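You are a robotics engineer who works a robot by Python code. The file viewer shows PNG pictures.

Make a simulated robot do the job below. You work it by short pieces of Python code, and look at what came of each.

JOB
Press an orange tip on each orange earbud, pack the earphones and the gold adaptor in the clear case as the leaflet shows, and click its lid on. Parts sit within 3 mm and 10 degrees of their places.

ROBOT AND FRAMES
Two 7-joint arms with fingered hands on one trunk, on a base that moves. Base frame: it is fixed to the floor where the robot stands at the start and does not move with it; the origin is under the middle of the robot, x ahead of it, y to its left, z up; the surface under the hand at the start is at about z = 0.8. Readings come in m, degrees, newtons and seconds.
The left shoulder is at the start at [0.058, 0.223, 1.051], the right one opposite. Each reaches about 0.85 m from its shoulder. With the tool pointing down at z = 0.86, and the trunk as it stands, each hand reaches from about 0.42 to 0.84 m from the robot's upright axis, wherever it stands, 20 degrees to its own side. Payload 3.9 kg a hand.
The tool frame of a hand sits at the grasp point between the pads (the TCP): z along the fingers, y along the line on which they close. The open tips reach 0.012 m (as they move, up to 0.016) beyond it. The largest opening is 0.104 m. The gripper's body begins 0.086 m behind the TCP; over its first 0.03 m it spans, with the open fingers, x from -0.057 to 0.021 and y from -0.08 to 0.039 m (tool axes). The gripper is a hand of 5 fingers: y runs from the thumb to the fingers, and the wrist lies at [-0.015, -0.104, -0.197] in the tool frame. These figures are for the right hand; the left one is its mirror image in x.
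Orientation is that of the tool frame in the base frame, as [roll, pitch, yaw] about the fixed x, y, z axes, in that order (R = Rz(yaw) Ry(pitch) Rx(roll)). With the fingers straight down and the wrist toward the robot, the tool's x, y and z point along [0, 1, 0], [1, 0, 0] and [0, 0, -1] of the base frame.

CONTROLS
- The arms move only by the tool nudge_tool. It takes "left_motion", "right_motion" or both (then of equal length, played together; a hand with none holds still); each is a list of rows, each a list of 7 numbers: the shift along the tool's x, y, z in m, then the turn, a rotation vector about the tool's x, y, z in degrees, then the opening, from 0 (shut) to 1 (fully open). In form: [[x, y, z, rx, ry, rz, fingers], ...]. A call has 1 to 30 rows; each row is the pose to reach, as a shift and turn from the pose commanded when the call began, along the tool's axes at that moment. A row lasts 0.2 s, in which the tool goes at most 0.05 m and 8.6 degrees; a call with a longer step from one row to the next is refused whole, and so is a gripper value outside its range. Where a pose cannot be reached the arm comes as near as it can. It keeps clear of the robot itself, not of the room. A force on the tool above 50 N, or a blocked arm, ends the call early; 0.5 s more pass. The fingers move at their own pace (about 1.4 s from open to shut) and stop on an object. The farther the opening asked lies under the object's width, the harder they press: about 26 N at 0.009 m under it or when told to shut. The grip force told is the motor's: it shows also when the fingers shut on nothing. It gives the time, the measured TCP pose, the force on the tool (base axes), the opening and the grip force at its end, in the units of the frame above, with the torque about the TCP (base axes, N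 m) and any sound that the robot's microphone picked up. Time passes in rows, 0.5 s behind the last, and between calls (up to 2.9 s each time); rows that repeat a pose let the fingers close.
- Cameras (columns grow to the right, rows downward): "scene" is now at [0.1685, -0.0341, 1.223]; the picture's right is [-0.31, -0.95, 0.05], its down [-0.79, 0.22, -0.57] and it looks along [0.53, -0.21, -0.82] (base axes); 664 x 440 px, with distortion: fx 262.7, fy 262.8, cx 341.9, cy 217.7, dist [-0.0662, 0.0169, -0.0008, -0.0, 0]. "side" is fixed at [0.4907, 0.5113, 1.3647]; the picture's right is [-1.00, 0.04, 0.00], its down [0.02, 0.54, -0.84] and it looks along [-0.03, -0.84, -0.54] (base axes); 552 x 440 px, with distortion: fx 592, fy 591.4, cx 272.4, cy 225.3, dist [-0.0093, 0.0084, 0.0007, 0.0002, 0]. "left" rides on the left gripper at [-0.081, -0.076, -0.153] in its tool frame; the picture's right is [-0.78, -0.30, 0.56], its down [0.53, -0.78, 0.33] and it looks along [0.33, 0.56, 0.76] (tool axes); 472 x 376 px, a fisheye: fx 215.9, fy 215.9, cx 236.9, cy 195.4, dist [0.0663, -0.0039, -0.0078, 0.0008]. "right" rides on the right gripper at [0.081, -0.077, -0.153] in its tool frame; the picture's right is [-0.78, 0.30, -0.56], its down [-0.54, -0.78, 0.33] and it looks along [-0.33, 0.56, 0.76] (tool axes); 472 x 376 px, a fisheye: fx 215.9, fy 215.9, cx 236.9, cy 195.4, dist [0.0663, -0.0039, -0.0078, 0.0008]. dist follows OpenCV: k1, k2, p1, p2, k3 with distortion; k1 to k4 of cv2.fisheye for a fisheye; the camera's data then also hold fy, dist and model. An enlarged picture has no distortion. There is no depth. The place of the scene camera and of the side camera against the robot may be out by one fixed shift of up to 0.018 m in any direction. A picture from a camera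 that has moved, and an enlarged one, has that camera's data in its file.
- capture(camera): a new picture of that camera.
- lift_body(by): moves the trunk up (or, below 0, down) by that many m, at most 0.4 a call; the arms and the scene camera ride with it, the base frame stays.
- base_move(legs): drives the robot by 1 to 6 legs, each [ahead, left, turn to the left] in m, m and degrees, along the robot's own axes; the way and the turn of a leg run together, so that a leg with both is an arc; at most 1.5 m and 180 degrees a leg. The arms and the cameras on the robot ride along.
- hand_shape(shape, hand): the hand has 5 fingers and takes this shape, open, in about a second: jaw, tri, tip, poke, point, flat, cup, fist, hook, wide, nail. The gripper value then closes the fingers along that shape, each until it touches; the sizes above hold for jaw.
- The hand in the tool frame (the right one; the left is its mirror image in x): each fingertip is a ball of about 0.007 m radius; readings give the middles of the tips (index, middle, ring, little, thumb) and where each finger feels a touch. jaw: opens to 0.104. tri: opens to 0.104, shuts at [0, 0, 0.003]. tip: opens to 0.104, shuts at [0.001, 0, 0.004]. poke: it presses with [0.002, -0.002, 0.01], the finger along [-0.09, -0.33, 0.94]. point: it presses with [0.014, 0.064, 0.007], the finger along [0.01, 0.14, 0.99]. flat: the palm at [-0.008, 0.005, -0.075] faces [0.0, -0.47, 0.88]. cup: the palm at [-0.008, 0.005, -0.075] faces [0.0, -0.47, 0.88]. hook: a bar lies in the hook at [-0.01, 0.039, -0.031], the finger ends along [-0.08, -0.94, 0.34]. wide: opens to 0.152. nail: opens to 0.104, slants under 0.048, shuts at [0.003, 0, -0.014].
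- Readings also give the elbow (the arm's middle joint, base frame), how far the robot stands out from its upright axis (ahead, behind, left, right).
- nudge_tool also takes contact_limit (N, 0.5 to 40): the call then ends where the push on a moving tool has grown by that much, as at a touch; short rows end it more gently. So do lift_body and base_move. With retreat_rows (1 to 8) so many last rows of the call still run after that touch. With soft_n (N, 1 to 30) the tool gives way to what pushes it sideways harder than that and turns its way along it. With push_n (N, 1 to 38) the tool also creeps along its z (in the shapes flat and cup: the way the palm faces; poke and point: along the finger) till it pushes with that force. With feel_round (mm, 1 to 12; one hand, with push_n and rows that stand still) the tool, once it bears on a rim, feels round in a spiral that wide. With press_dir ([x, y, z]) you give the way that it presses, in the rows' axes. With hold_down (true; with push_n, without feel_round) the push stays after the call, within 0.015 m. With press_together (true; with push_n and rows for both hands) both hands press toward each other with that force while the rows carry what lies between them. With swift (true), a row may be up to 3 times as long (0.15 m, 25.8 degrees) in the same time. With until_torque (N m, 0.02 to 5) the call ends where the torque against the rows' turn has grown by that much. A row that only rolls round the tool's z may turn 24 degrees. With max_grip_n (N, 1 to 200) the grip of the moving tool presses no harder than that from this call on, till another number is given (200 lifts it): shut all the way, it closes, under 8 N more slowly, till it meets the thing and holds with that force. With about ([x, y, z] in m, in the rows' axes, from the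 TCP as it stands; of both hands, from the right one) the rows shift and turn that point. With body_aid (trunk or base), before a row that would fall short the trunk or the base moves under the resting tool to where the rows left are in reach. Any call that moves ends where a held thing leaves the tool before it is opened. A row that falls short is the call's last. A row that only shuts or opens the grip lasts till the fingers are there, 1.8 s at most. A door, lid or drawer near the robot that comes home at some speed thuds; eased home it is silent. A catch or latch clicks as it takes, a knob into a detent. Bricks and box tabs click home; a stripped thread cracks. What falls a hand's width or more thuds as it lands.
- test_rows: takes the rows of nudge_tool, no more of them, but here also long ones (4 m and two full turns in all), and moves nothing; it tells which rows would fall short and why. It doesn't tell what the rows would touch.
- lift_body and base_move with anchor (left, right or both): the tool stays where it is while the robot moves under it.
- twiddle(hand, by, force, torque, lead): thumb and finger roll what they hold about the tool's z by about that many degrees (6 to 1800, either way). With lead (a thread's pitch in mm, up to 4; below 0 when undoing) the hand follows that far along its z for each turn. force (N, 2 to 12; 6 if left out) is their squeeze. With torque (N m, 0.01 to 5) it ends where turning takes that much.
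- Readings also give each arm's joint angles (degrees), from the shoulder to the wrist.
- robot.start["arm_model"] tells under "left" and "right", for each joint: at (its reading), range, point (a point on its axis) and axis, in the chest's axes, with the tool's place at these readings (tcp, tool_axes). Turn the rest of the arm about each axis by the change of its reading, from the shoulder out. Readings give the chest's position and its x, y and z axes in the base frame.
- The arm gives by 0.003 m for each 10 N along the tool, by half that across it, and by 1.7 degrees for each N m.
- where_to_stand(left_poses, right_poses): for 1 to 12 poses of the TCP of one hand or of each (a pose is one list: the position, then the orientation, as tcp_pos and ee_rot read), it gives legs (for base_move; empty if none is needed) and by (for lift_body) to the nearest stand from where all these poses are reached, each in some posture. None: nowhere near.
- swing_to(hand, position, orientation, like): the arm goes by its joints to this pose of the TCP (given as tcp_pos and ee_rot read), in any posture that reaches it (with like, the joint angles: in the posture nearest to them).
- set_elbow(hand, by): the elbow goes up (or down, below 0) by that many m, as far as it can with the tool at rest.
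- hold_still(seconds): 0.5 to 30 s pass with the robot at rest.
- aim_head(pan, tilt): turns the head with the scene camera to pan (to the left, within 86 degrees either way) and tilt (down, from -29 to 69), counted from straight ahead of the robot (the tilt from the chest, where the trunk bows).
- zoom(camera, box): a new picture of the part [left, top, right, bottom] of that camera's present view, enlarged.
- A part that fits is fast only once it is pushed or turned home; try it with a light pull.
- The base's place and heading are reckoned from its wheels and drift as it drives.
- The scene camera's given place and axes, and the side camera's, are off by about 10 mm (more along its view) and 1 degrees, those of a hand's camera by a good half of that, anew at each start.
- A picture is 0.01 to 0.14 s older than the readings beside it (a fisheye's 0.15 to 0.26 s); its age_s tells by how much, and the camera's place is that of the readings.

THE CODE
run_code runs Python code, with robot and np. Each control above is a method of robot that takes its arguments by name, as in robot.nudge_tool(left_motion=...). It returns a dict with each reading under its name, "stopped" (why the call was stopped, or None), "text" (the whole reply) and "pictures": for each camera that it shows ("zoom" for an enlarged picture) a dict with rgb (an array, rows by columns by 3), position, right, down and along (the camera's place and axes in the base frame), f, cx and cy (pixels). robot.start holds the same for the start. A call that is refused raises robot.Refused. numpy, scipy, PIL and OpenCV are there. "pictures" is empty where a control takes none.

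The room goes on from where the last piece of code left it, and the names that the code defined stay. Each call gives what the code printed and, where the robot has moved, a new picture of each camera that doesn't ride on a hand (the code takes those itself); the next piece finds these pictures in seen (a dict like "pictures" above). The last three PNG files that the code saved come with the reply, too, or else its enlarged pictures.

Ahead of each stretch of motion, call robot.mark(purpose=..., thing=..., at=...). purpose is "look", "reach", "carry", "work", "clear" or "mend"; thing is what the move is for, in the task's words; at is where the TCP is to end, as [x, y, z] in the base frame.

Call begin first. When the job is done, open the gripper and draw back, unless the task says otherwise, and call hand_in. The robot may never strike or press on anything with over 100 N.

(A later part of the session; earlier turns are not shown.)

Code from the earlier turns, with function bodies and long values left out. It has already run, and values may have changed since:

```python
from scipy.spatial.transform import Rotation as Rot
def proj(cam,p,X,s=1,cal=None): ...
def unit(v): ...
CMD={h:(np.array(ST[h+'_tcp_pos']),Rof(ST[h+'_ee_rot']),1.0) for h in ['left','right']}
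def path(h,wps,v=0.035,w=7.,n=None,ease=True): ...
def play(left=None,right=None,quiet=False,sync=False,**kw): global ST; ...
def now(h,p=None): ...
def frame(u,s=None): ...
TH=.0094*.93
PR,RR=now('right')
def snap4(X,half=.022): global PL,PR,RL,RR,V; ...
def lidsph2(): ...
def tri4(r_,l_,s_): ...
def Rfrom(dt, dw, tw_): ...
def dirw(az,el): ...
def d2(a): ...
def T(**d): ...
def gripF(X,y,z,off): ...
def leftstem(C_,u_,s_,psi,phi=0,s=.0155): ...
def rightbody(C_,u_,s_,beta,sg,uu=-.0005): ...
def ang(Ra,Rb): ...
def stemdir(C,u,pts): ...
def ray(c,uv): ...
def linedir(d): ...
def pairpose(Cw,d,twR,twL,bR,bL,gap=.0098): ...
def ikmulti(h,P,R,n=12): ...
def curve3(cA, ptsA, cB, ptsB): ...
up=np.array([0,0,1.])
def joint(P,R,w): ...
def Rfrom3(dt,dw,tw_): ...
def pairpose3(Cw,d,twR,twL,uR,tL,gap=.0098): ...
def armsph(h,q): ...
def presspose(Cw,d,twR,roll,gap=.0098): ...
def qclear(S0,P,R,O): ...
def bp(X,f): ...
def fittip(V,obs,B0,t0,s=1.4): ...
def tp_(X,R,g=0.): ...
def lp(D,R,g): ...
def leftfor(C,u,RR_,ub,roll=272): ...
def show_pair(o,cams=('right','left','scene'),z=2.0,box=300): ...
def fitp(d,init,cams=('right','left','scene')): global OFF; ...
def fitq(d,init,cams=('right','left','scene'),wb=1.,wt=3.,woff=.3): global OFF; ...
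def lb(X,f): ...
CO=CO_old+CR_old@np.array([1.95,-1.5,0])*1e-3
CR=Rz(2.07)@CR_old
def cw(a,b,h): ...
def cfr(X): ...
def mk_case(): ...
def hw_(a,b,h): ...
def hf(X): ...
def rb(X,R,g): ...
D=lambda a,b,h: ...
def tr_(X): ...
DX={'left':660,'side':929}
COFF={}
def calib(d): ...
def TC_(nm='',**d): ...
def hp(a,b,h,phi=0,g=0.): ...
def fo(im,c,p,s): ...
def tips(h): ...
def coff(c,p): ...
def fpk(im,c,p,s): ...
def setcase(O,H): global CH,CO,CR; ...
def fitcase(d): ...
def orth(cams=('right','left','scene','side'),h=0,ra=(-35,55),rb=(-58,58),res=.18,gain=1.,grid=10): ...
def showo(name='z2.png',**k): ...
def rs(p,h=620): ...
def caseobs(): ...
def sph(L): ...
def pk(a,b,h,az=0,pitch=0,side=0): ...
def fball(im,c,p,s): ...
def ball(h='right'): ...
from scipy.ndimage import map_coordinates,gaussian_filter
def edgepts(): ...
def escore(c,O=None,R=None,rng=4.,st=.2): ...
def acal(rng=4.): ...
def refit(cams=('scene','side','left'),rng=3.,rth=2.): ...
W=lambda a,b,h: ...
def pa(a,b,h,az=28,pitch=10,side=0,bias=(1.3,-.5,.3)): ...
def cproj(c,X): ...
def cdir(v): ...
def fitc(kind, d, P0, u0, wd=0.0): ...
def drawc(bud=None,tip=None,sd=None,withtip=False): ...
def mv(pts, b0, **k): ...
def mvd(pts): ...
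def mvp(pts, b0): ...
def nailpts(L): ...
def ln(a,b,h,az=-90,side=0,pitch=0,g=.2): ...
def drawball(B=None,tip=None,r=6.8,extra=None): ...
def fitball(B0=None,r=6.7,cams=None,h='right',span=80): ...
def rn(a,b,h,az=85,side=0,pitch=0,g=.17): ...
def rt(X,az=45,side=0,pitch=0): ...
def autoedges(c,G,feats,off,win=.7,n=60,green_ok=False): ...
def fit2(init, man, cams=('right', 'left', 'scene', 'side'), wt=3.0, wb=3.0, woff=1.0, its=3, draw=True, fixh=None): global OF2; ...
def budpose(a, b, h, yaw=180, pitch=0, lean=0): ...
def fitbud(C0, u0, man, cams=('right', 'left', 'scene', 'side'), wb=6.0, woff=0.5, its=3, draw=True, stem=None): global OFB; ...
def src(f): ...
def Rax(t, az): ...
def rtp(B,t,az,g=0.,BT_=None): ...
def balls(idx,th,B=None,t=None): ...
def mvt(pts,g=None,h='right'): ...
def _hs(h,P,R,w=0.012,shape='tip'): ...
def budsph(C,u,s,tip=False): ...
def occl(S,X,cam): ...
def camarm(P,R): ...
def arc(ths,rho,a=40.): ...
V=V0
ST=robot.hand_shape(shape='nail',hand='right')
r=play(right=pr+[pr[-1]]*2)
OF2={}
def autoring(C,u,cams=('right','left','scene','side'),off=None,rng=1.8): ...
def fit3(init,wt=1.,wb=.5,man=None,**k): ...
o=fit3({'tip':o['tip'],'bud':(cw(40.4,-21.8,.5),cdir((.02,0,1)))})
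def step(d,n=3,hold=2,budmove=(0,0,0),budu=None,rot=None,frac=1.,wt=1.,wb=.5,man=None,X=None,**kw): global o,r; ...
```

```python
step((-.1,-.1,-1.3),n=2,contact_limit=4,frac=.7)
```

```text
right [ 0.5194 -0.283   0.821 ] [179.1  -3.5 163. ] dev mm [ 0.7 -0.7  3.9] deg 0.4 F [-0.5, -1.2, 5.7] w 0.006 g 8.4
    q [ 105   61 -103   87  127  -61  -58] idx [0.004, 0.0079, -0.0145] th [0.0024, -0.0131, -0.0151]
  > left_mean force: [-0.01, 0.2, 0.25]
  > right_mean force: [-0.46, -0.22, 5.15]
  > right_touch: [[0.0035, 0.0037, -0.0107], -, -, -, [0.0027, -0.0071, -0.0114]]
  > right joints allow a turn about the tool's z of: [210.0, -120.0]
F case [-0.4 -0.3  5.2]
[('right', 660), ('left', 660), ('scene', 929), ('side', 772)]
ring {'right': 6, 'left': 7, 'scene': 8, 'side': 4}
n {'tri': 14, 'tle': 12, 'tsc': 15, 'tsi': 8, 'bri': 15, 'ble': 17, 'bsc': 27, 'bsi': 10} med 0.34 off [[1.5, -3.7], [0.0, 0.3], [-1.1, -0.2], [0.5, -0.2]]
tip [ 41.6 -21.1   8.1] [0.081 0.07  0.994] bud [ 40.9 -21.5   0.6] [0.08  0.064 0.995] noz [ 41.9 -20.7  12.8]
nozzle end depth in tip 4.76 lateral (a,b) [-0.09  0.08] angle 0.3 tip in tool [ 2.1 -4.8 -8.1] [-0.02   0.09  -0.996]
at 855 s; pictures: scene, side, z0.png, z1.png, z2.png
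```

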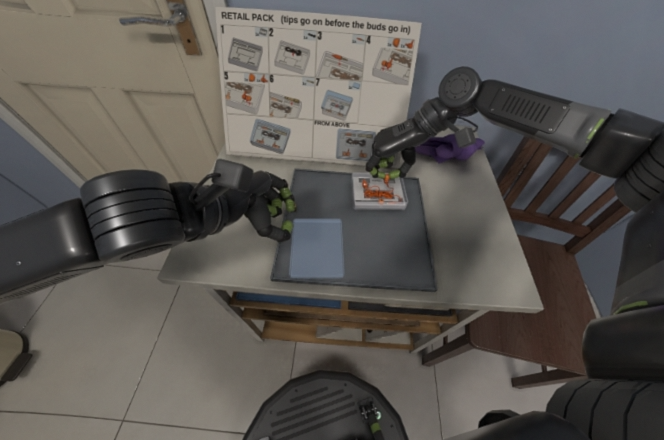

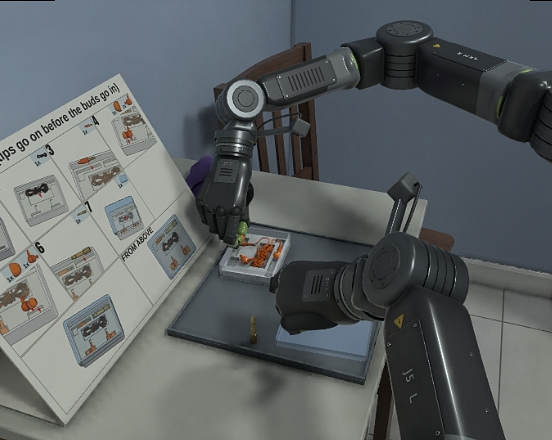

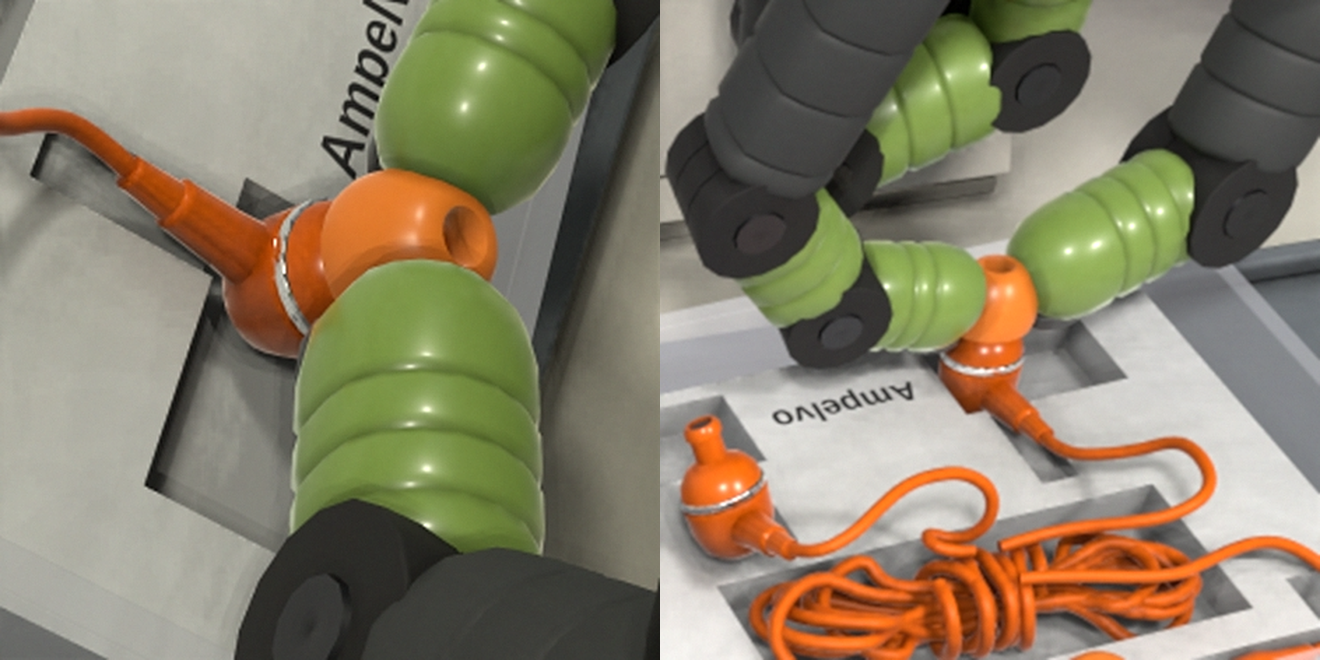

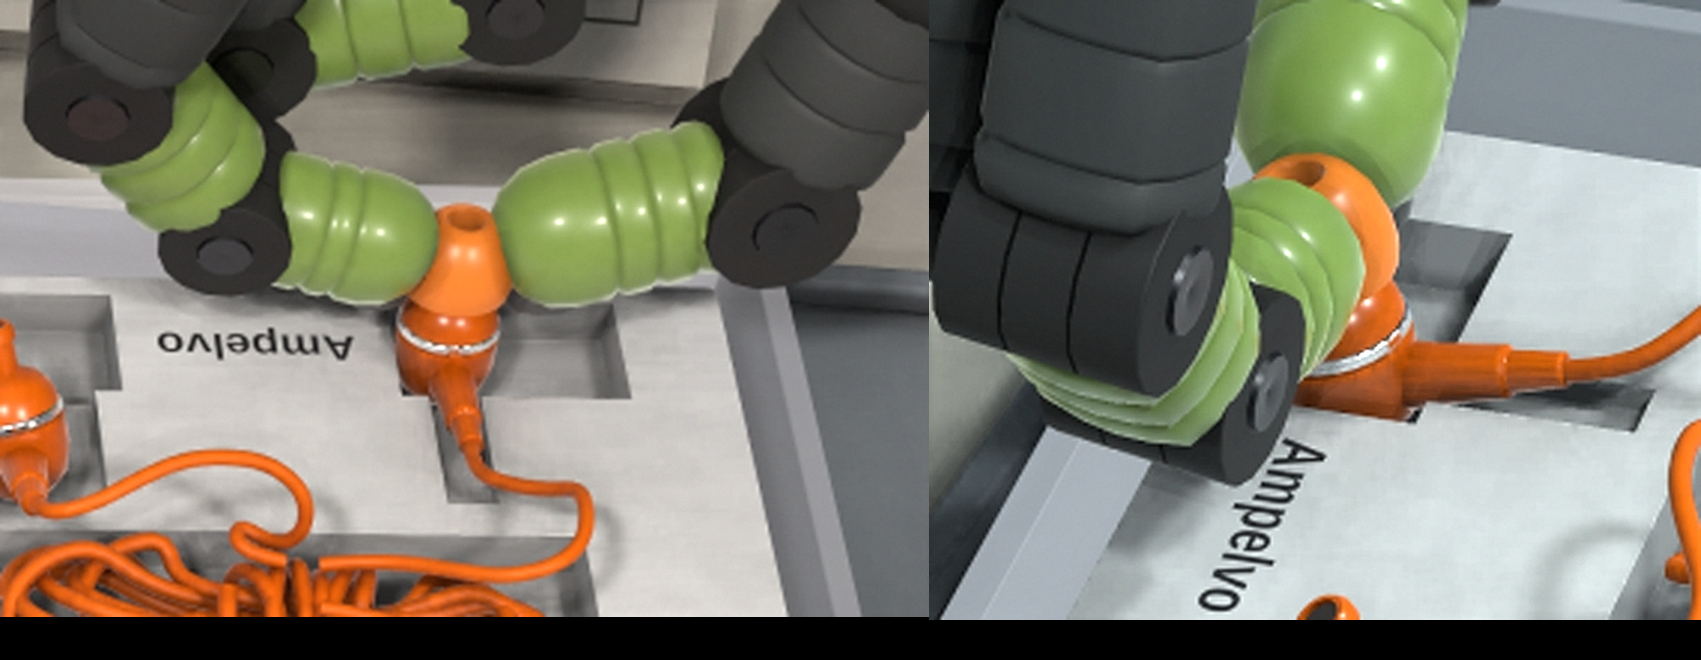

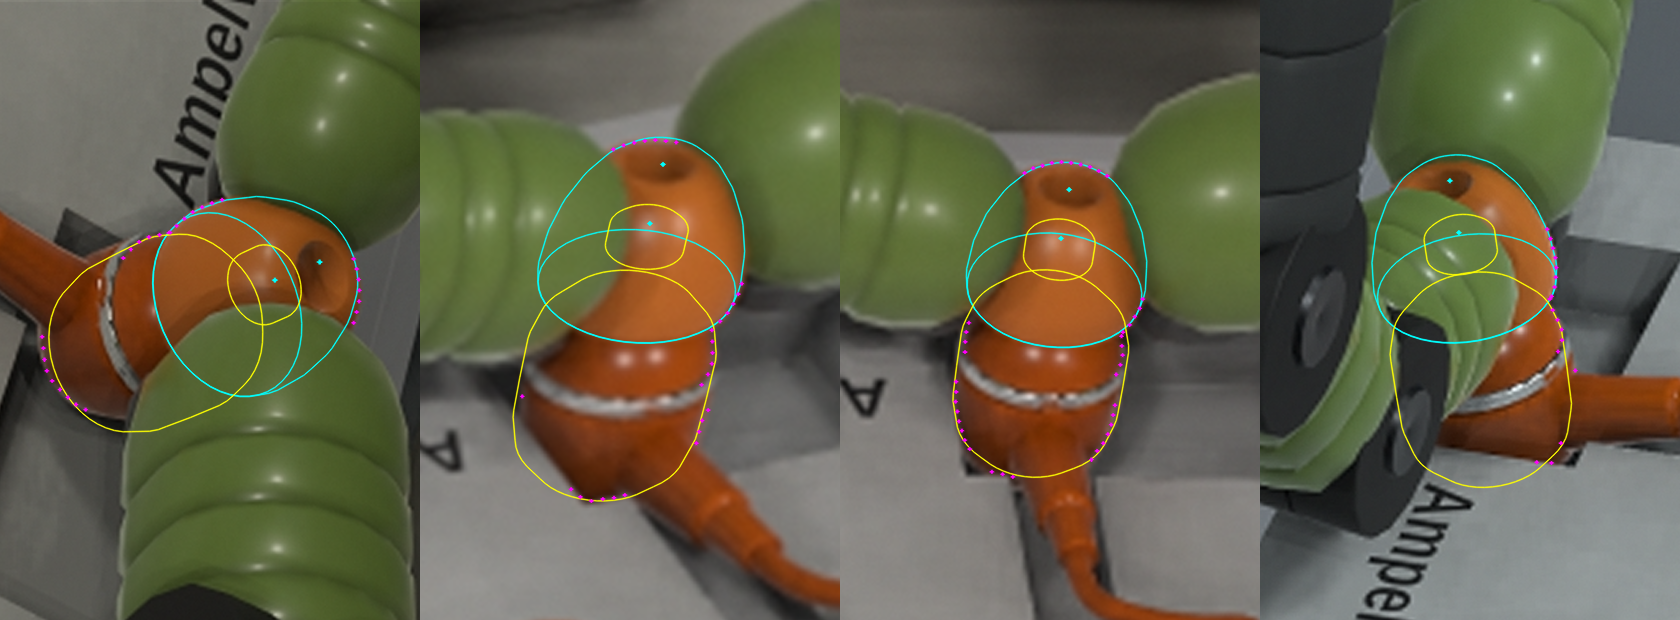

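```python
step((-.25,-.2,-1.5),n=2,contact_limit=4,frac=.3)
```

```text
right [ 0.5191 -0.2831  0.8207] [179.1  -3.4 163.1] dev mm [ 0.7 -0.7  5.1] deg 0.4 F [0.6, -0.3, 6.3] w 0.006 g 8.2
    q [ 105   61 -103   87  127  -61  -58] idx [0.004, 0.0079, -0.0145] th [0.0024, -0.0131, -0.0151]
  > left_mean force: [0.31, -0.27, -0.03]
  > right_mean force: [0.47, -0.13, 6.46]
  > right_touch: [[0.0032, 0.0029, -0.011], -, -, -, [0.0028, -0.0066, -0.011]]
  > right joints allow a turn about the tool's z of: [210.0, -120.0]
F case [0.5 0.  6.5]
[('right', 660), ('left', 660), ('scene', 929), ('side', 772)]
ring {'right': 6, 'left': 7, 'scene': 7, 'side': 4}
n {'tri': 14, 'tle': 12, 'tsc': 16, 'tsi': 9, 'bri': 15, 'ble': 17, 'bsc': 26, 'bsi': 10} med 0.38 off [[1.4, -3.7], [0.1, 0.3], [-1.2, -0.1], [0.5, -0.2]]
tip [ 41.3 -21.2   7.9] [0.088 0.074 0.993] bud [ 40.7 -21.6   0.6] [0.086 0.068 0.994] noz [ 41.8 -20.7  12.8]
nozzle end depth in tip 4.98 lateral (a,b) [0.01 0.12] angle 0.4 tip in tool [ 2.1 -4.8 -8.2] [-0.028  0.094 -0.995]
at 856 s; pictures: scene, side, z0.png, z1.png, z2.png
```

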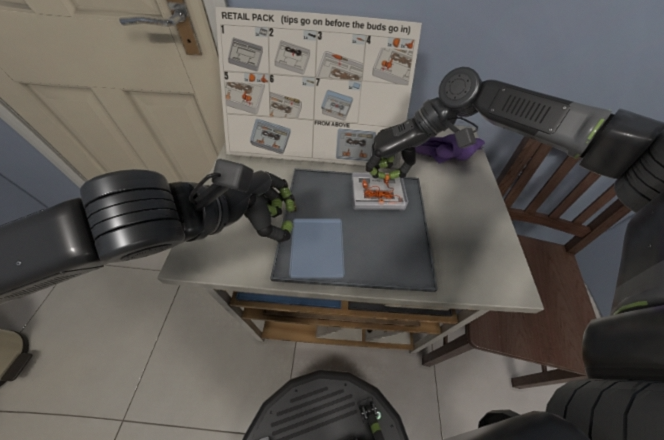

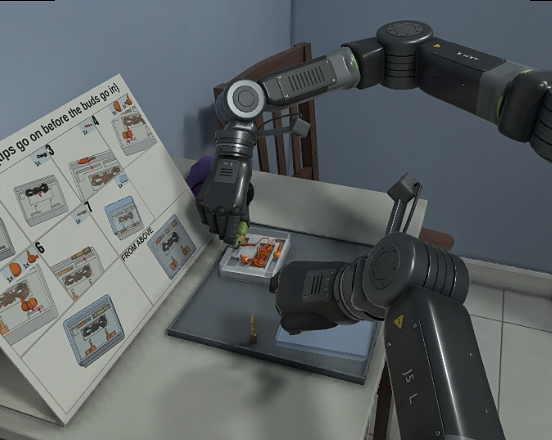

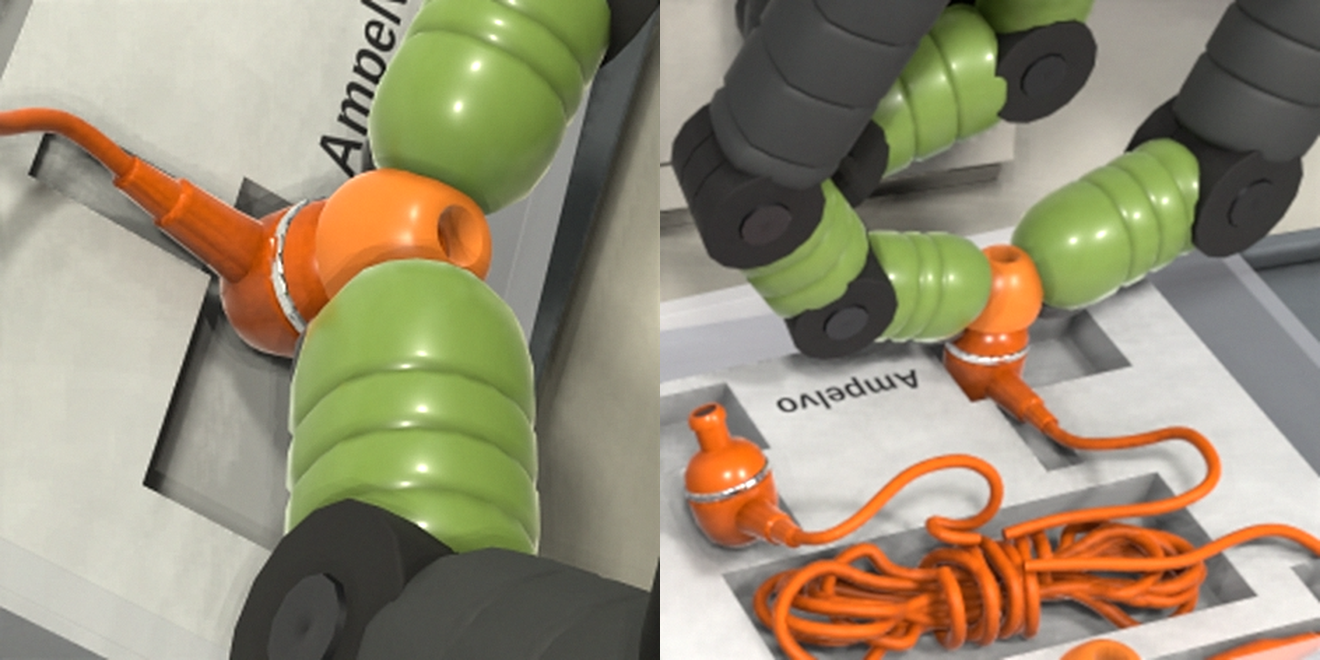

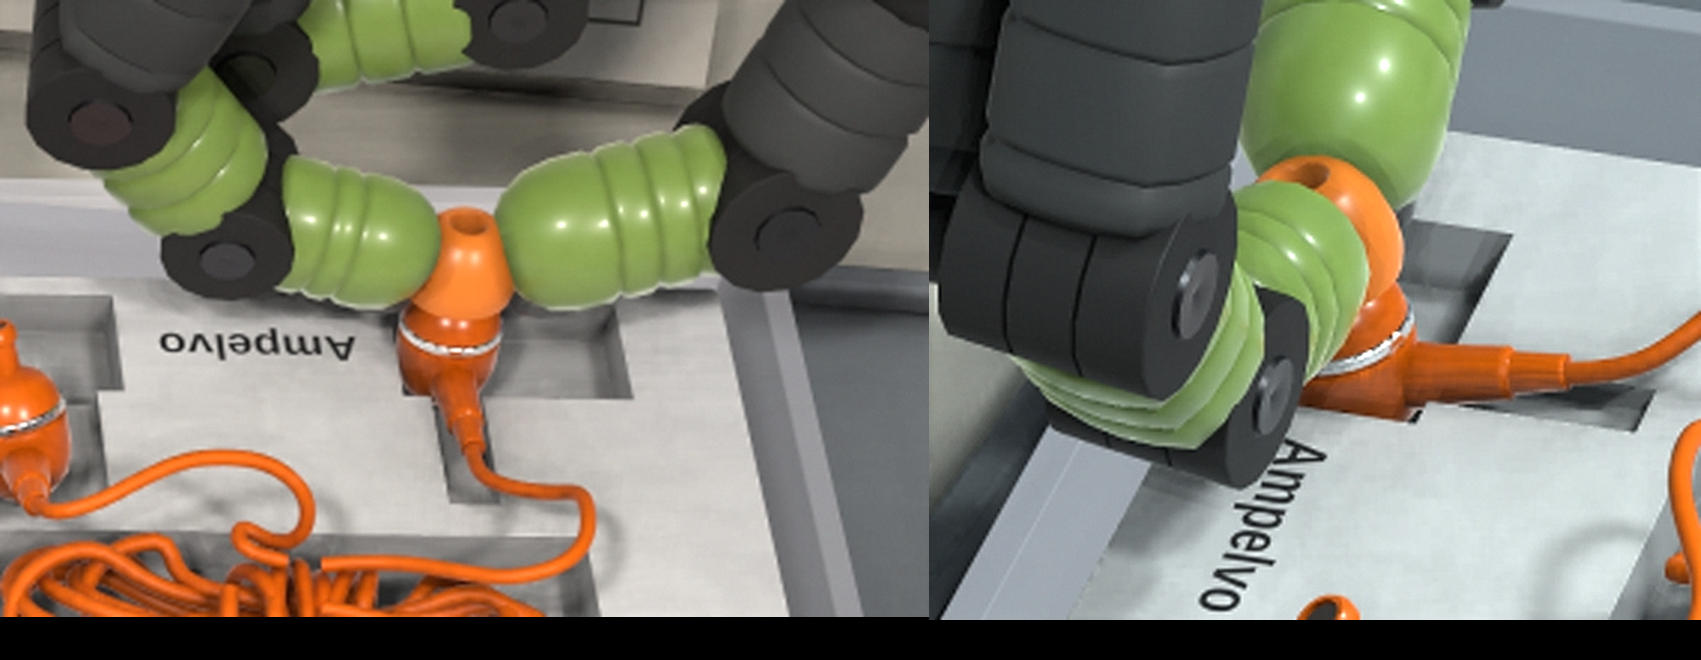

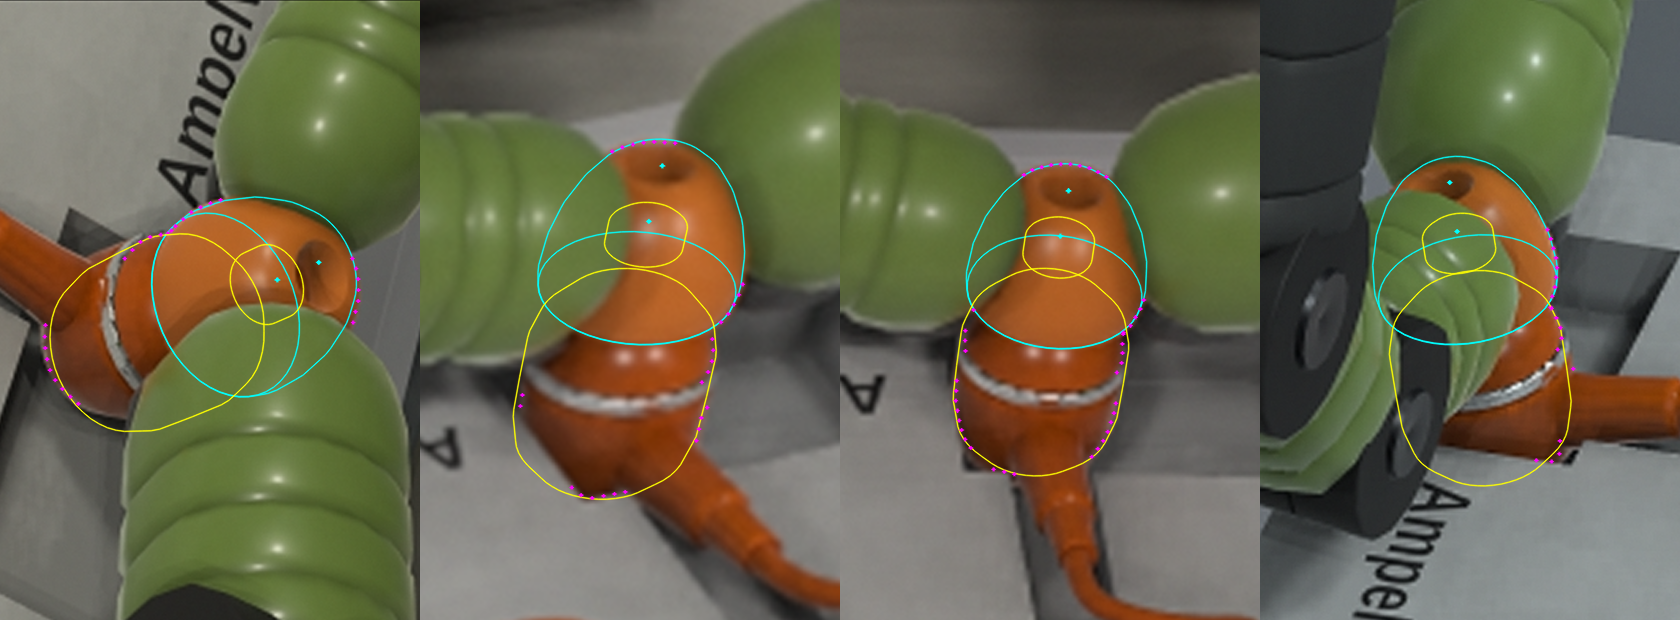

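```python
step((.5,.2,7.3),n=4,frac=.32,budmove=(0,0,2))
```

```text
right [ 0.519  -0.2821  0.824 ] [179.   -3.6 163.1] dev mm [0.1 0.3 1.1] deg 0.2 F [-0.6, 0.1, -0.7] w 0.0054 g 7.9
    q [ 105   62 -103   87  127  -61  -58] idx [0.004, 0.0079, -0.0145] th [0.0024, -0.0131, -0.0151]
  > left_mean force: [0.08, 0.16, -0.2]
  > right_mean force: [0.0, 0.39, -0.21]
  > right_touch: [[0.0033, 0.0023, -0.0107], -, -, -, [0.0028, -0.0067, -0.0108]]
  > right joints allow a turn about the tool's z of: [210.0, -120.0]
F case [-0.1  0.4 -0.2]
[('right', 660), ('left', 660), ('scene', 929), ('side', 772)]
ring {'right': 6, 'left': 7, 'scene': 7, 'side': 5}
n {'tri': 15, 'tle': 11, 'tsc': 15, 'tsi': 10, 'bri': 17, 'ble': 27, 'bsc': 31, 'bsi': 20} med 0.32 off [[1.4, -3.6], [0.1, 0.7], [-1.2, -0.2], [0.6, -0.2]]
tip [ 40.8 -21.   11.5] [0.093 0.074 0.993] bud [ 39.8 -21.3   4. ] [0.165 0.058 0.985] noz [ 41.8 -20.6  16.1]
nozzle end depth in tip 4.72 lateral (a,b) [ 0.59 -0.02] angle 4.2 tip in tool [ 2.1 -4.6 -7.9] [-0.031  0.095 -0.995]
at 858 s; pictures: scene, side, z0.png, z1.png, z2.png
```

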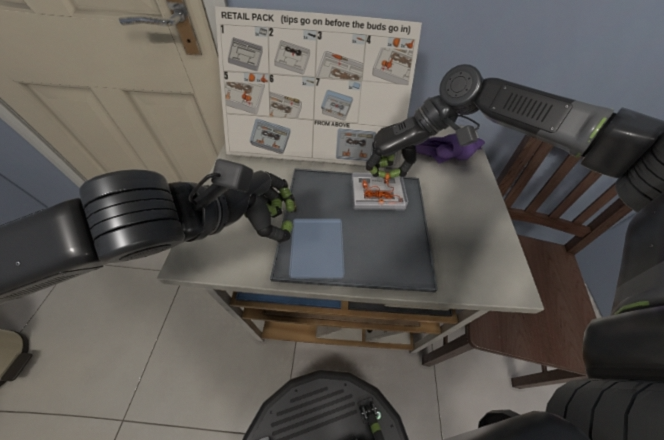

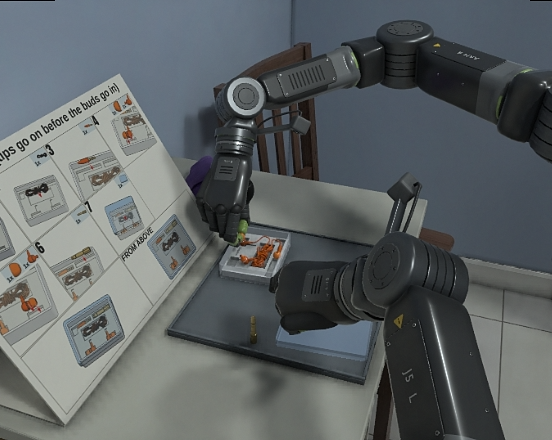

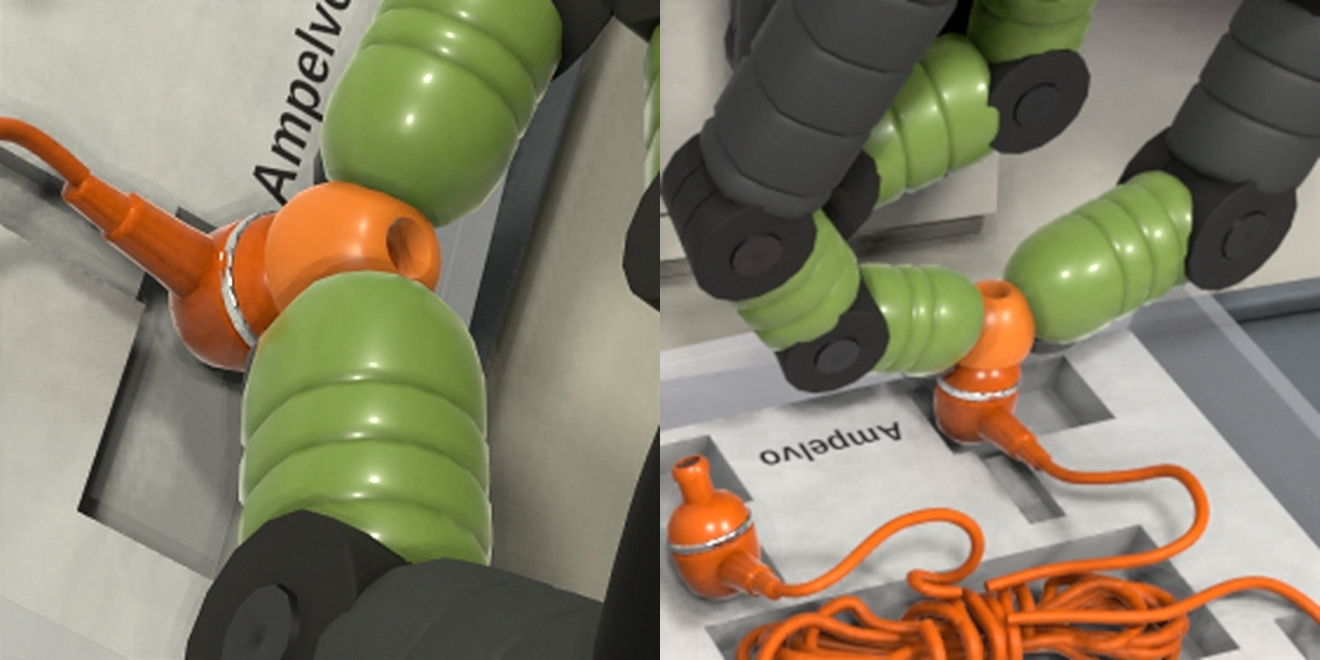

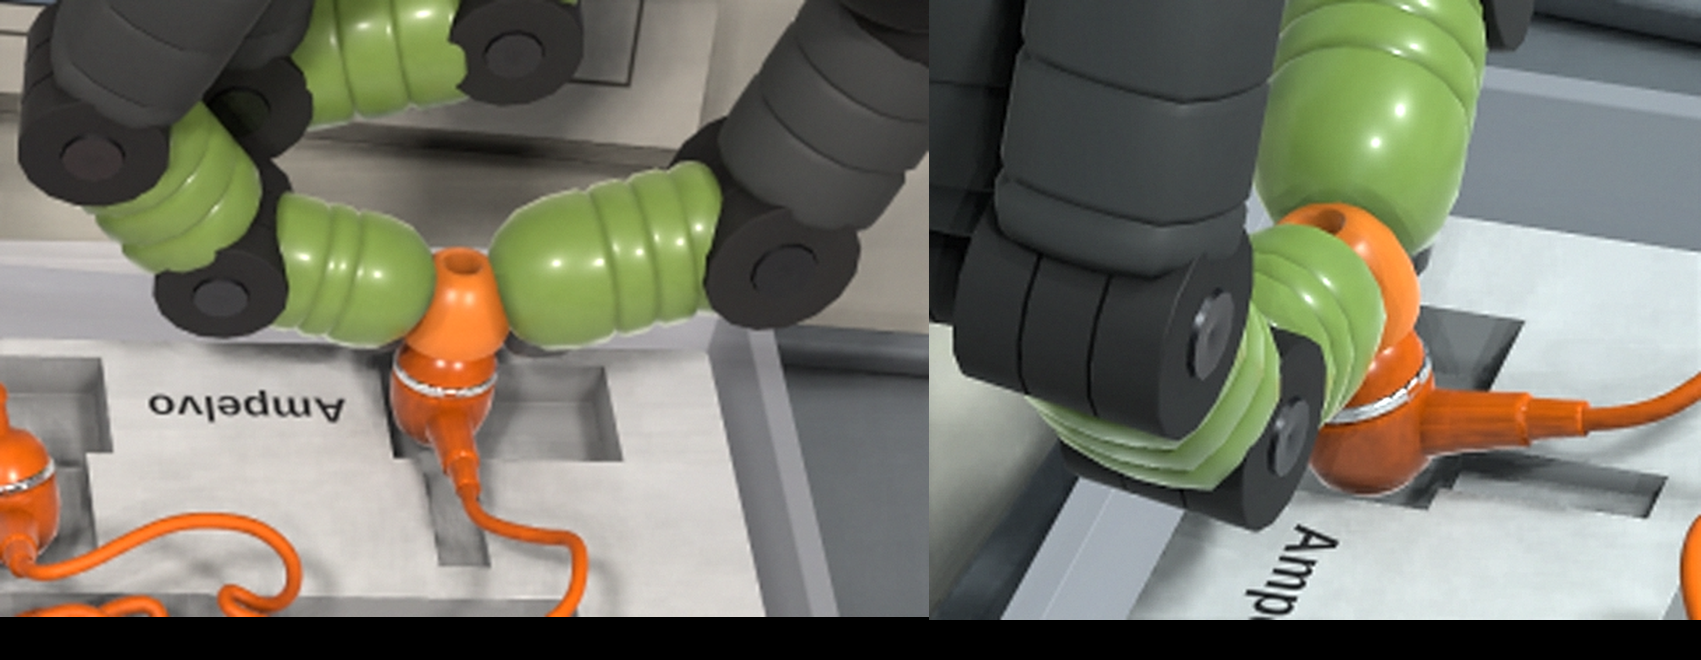

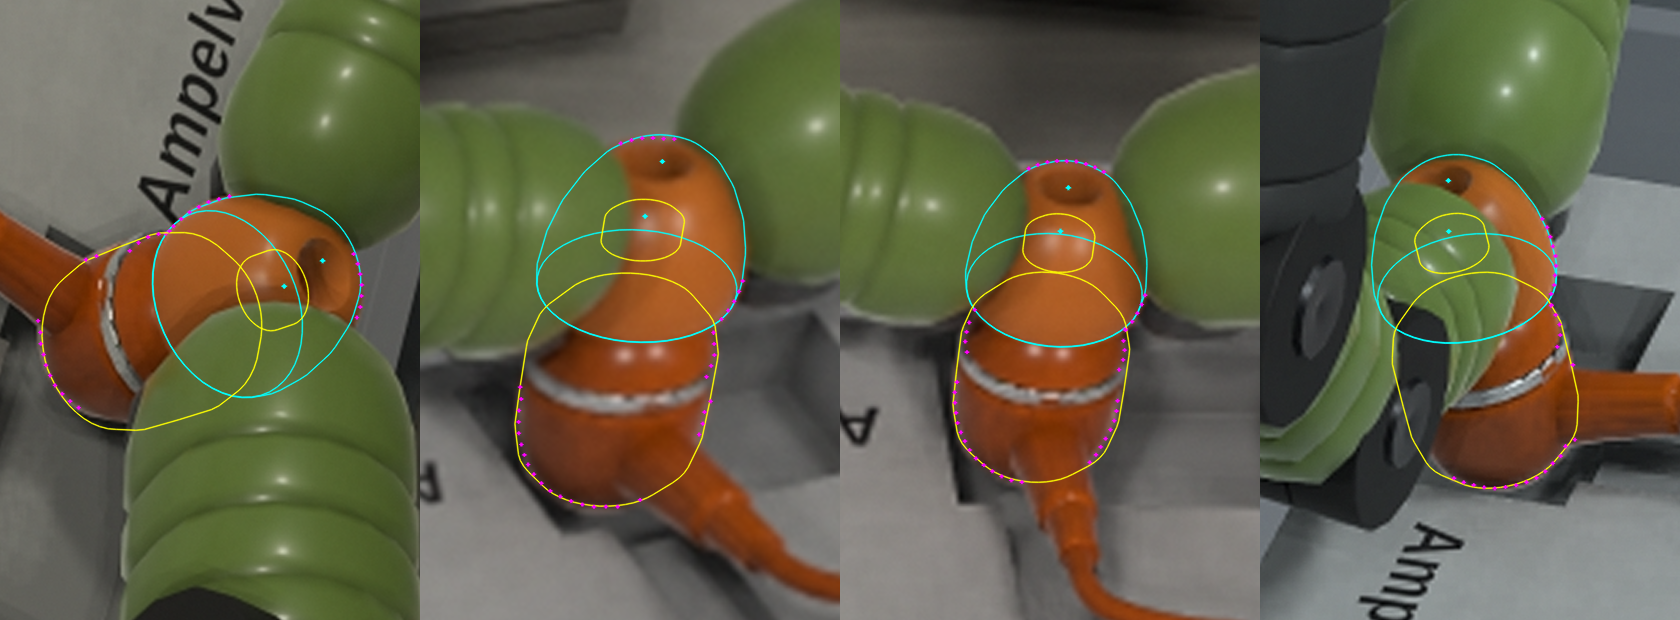

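```python
P0,R0c,g=CMD['right']
P1=P0+CR@np.array([-.3,-.7,-3.6])*1e-3
robot.mark(purpose='carry',thing='left earbud',at=P1.round(4).tolist())
pl=path('right',[(P1,R0c,0)],n=3,ease=False)
r=play(right=pl+[pl[-1]],contact_limit=3)
P1=CMD['right'][0]
robot.mark(purpose='clear',thing='left earbud',at=(P1+up*.02).round(4).tolist())
pl=[(P1,R0c,.1),(P1,R0c,.17),(P1+up*.001,R0c,.17)]+[(P1+up*z,R0c,.17) for z in (.004,.009,.015,.021,.021)]
r=play(right=pl)
snap4(cw(15,-5,5),.045);refit()
```

```text
right [ 0.5187 -0.282   0.8206] [179.   -3.5 163. ] dev mm [0.2 1.  1.3] deg 0.4 F [0.2, 0.2, 1.0] w 0.0054 g 8.3
    q [ 105   62 -103   87  127  -61  -58] idx [0.004, 0.0079, -0.0145] th [0.0024, -0.0131, -0.0151]
  > right_touch: [[0.0027, 0.0028, -0.0107], -, -, -, [0.0032, -0.0073, -0.0114]]
  > right joints allow a turn about the tool's z of: [210.0, -120.0]
right [ 0.5189 -0.2833  0.8393] [179.   -3.7 163.1] dev mm [ 0.4 -0.3 -1. ] deg 0.1 F [-0.5, -0.2, -0.7] w 0.019 g 0.1
    q [ 109   62 -104   88  128  -62  -57] idx [0.0032, 0.0164, -0.0147] th [0.0026, -0.0172, -0.0157]
  > right joints allow a turn about the tool's z of: [210.0, -120.0]
[('right', 660), ('left', 660), ('scene', 929), ('side', 772)]
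case moved [-0.01 -0.38 -0.25] score 222 CH -16.4
offsets right [ 2.6 -3. ] (63) | left [-0.2 -0.2] (73) | scene [-1.2  0.2] (92) | side [0.2 0.4] (88)
at 861 s; pictures: scene, side, z0.png, z1.png
```

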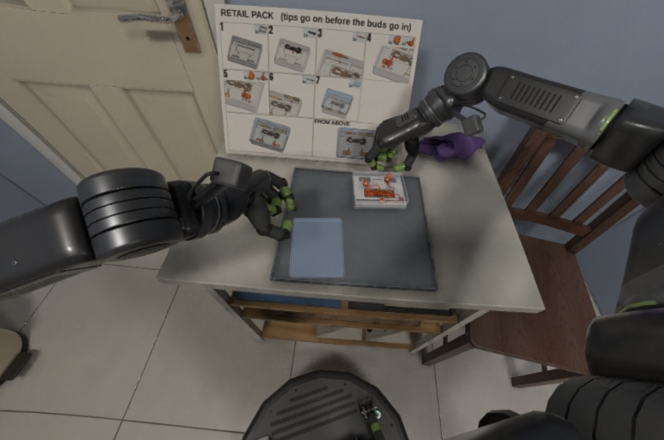

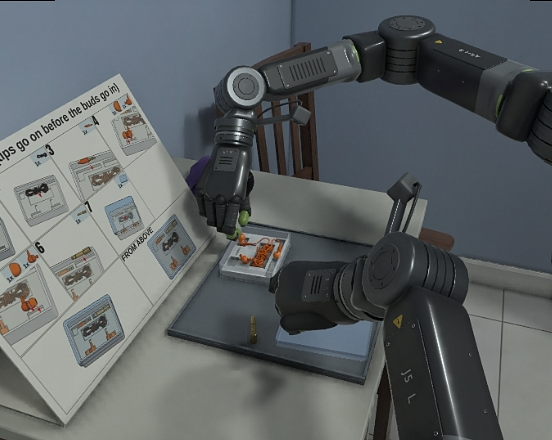

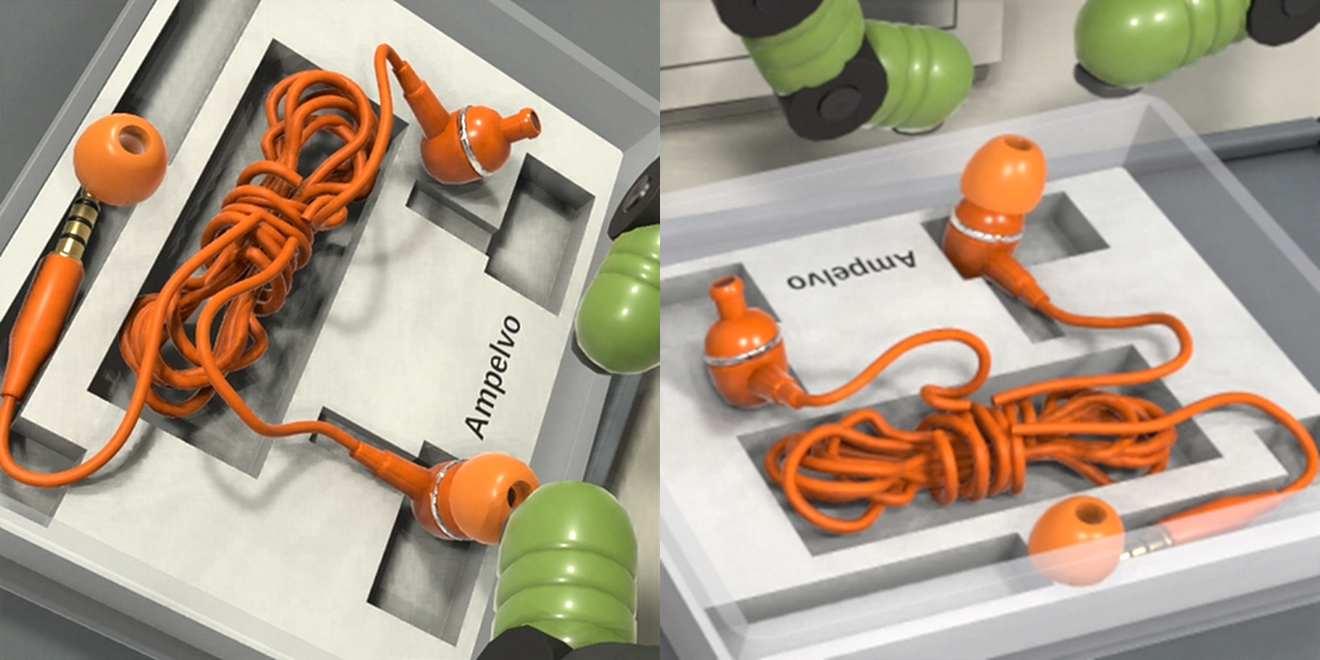

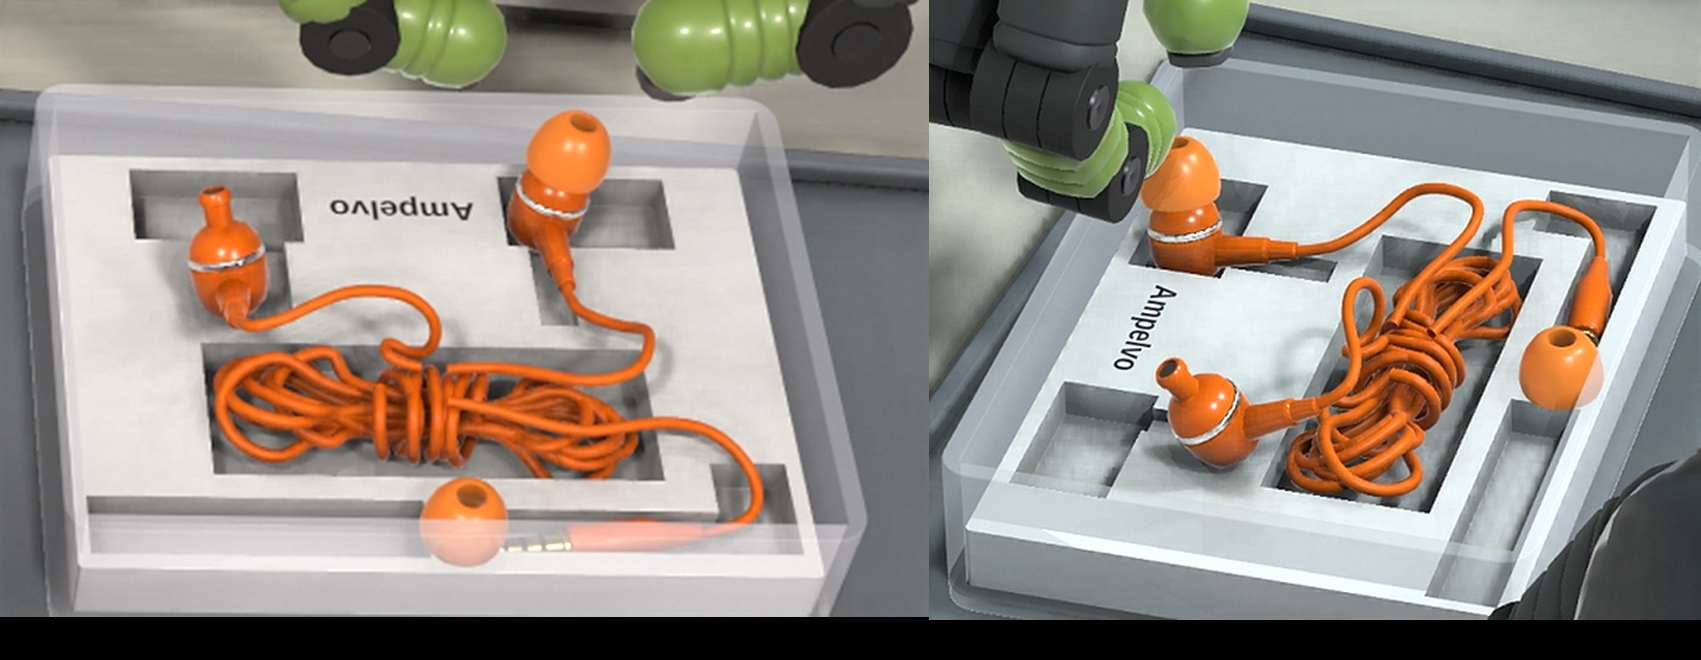

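```python
import linecache
H=TC_('hole',right=(131,139),left=(1091,513),scene=(468,492),side=(1564,338));Bt2=H-up*TH
snap4(cw(12,28,8),.022)
```

```text
hole [-23.5  -1.3   9.2] [ 0.2 -0.2 -0.1 -0.   0.3  0.5 -0.2 -0.1]
[('right', 660), ('left', 660), ('scene', 929), ('side', 772)]
at 861 s; pictures: z0.png, z1.png
```

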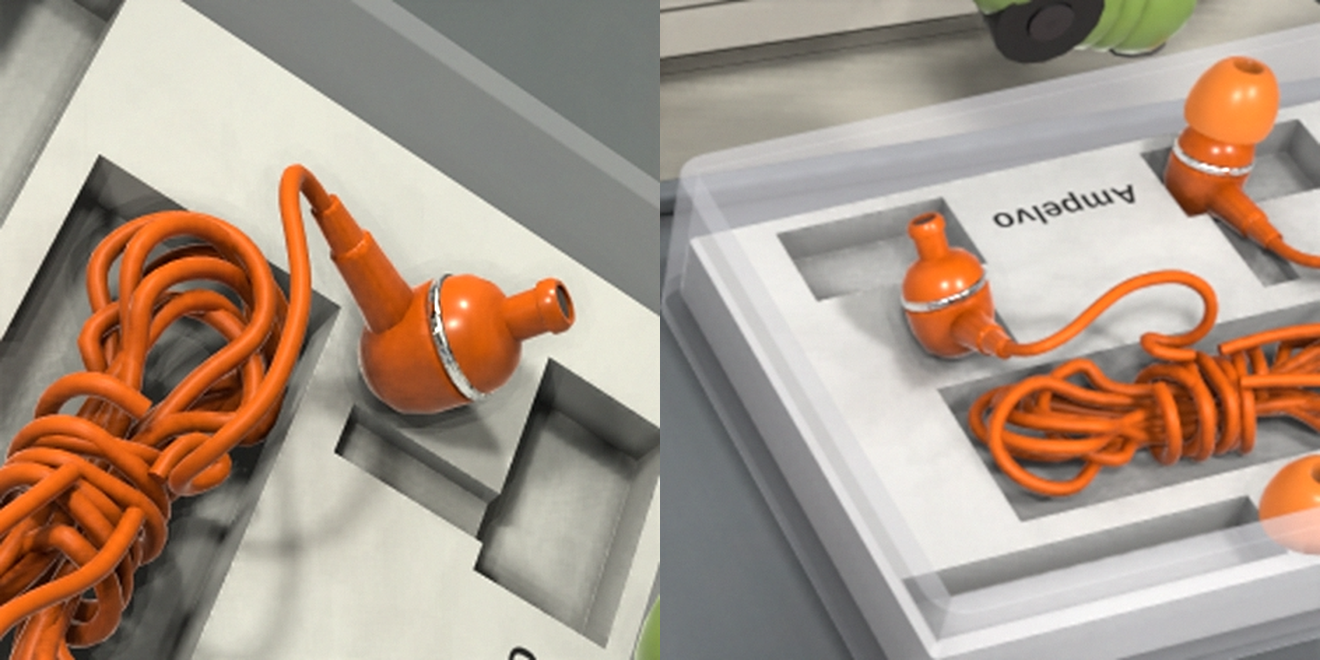

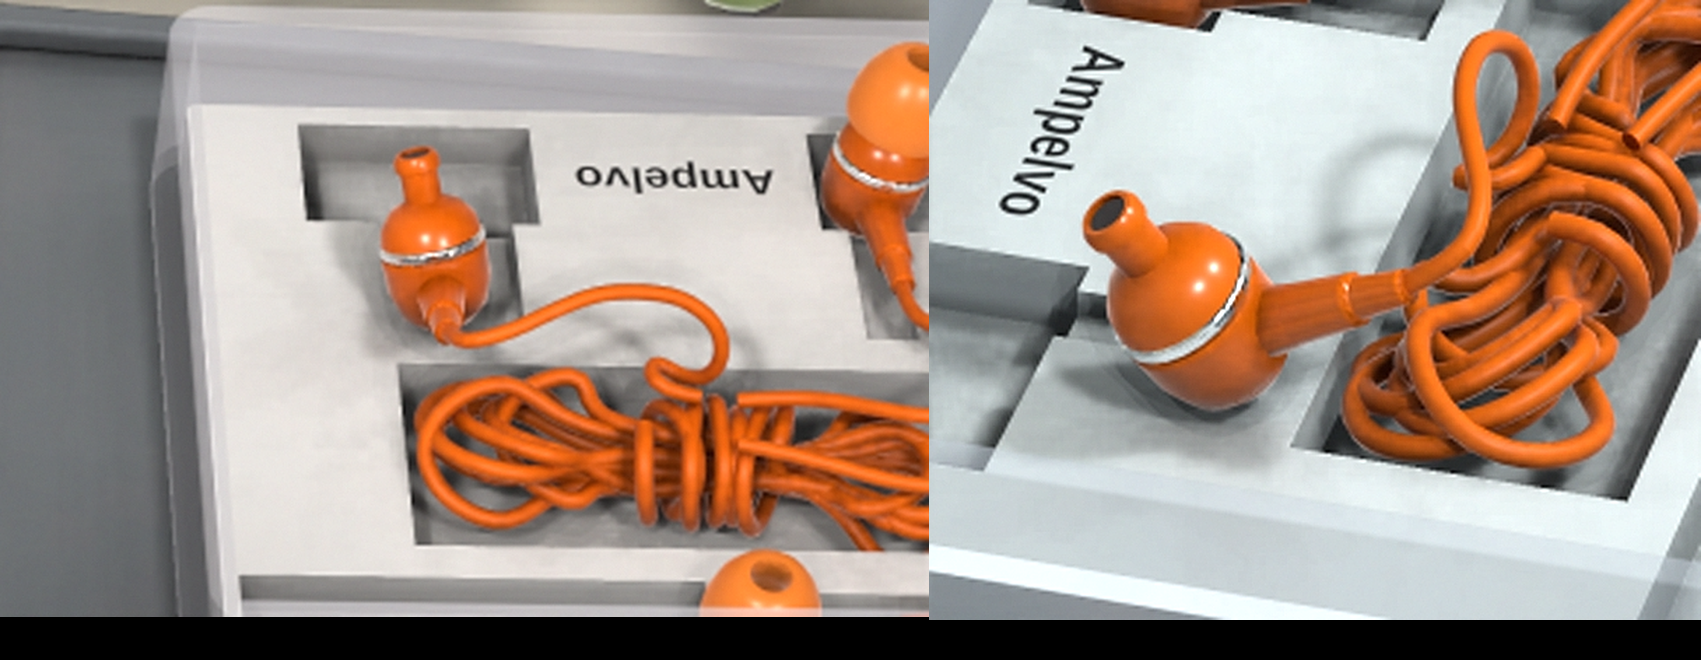

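```python
TC_('stemend',right=(325,205),left=(1000,347),scene=(447,328),side=(1407,287))
TC_('noz',right=(563,301),left=(926,217),scene=(416,152),side=(1108,211))
TC_('hank loop',right=(262,262),left=(1035,380),scene=(520,385),side=(1425,315))
snap4(cw(-22,-1,4),.014)
```

```text
stemend [ 4.6 30.1 13.8] [ 0.2 -0.1  0.6 -0.  -0.3  0.4 -0.4 -0. ]
noz [25.9 31.8 17.8] [ 0.1 -0.1  0.1  0.1  0.   0.2 -0.2 -0.1]
hank loop [ 3.3 24.2  7.9] [-0.1  1.5  0.7 -0.3 -2.6 -0.5  1.2 -0.5]
[('right', 660), ('left', 660), ('scene', 929), ('side', 772)]
at 861 s; pictures: z0.png, z1.png
```

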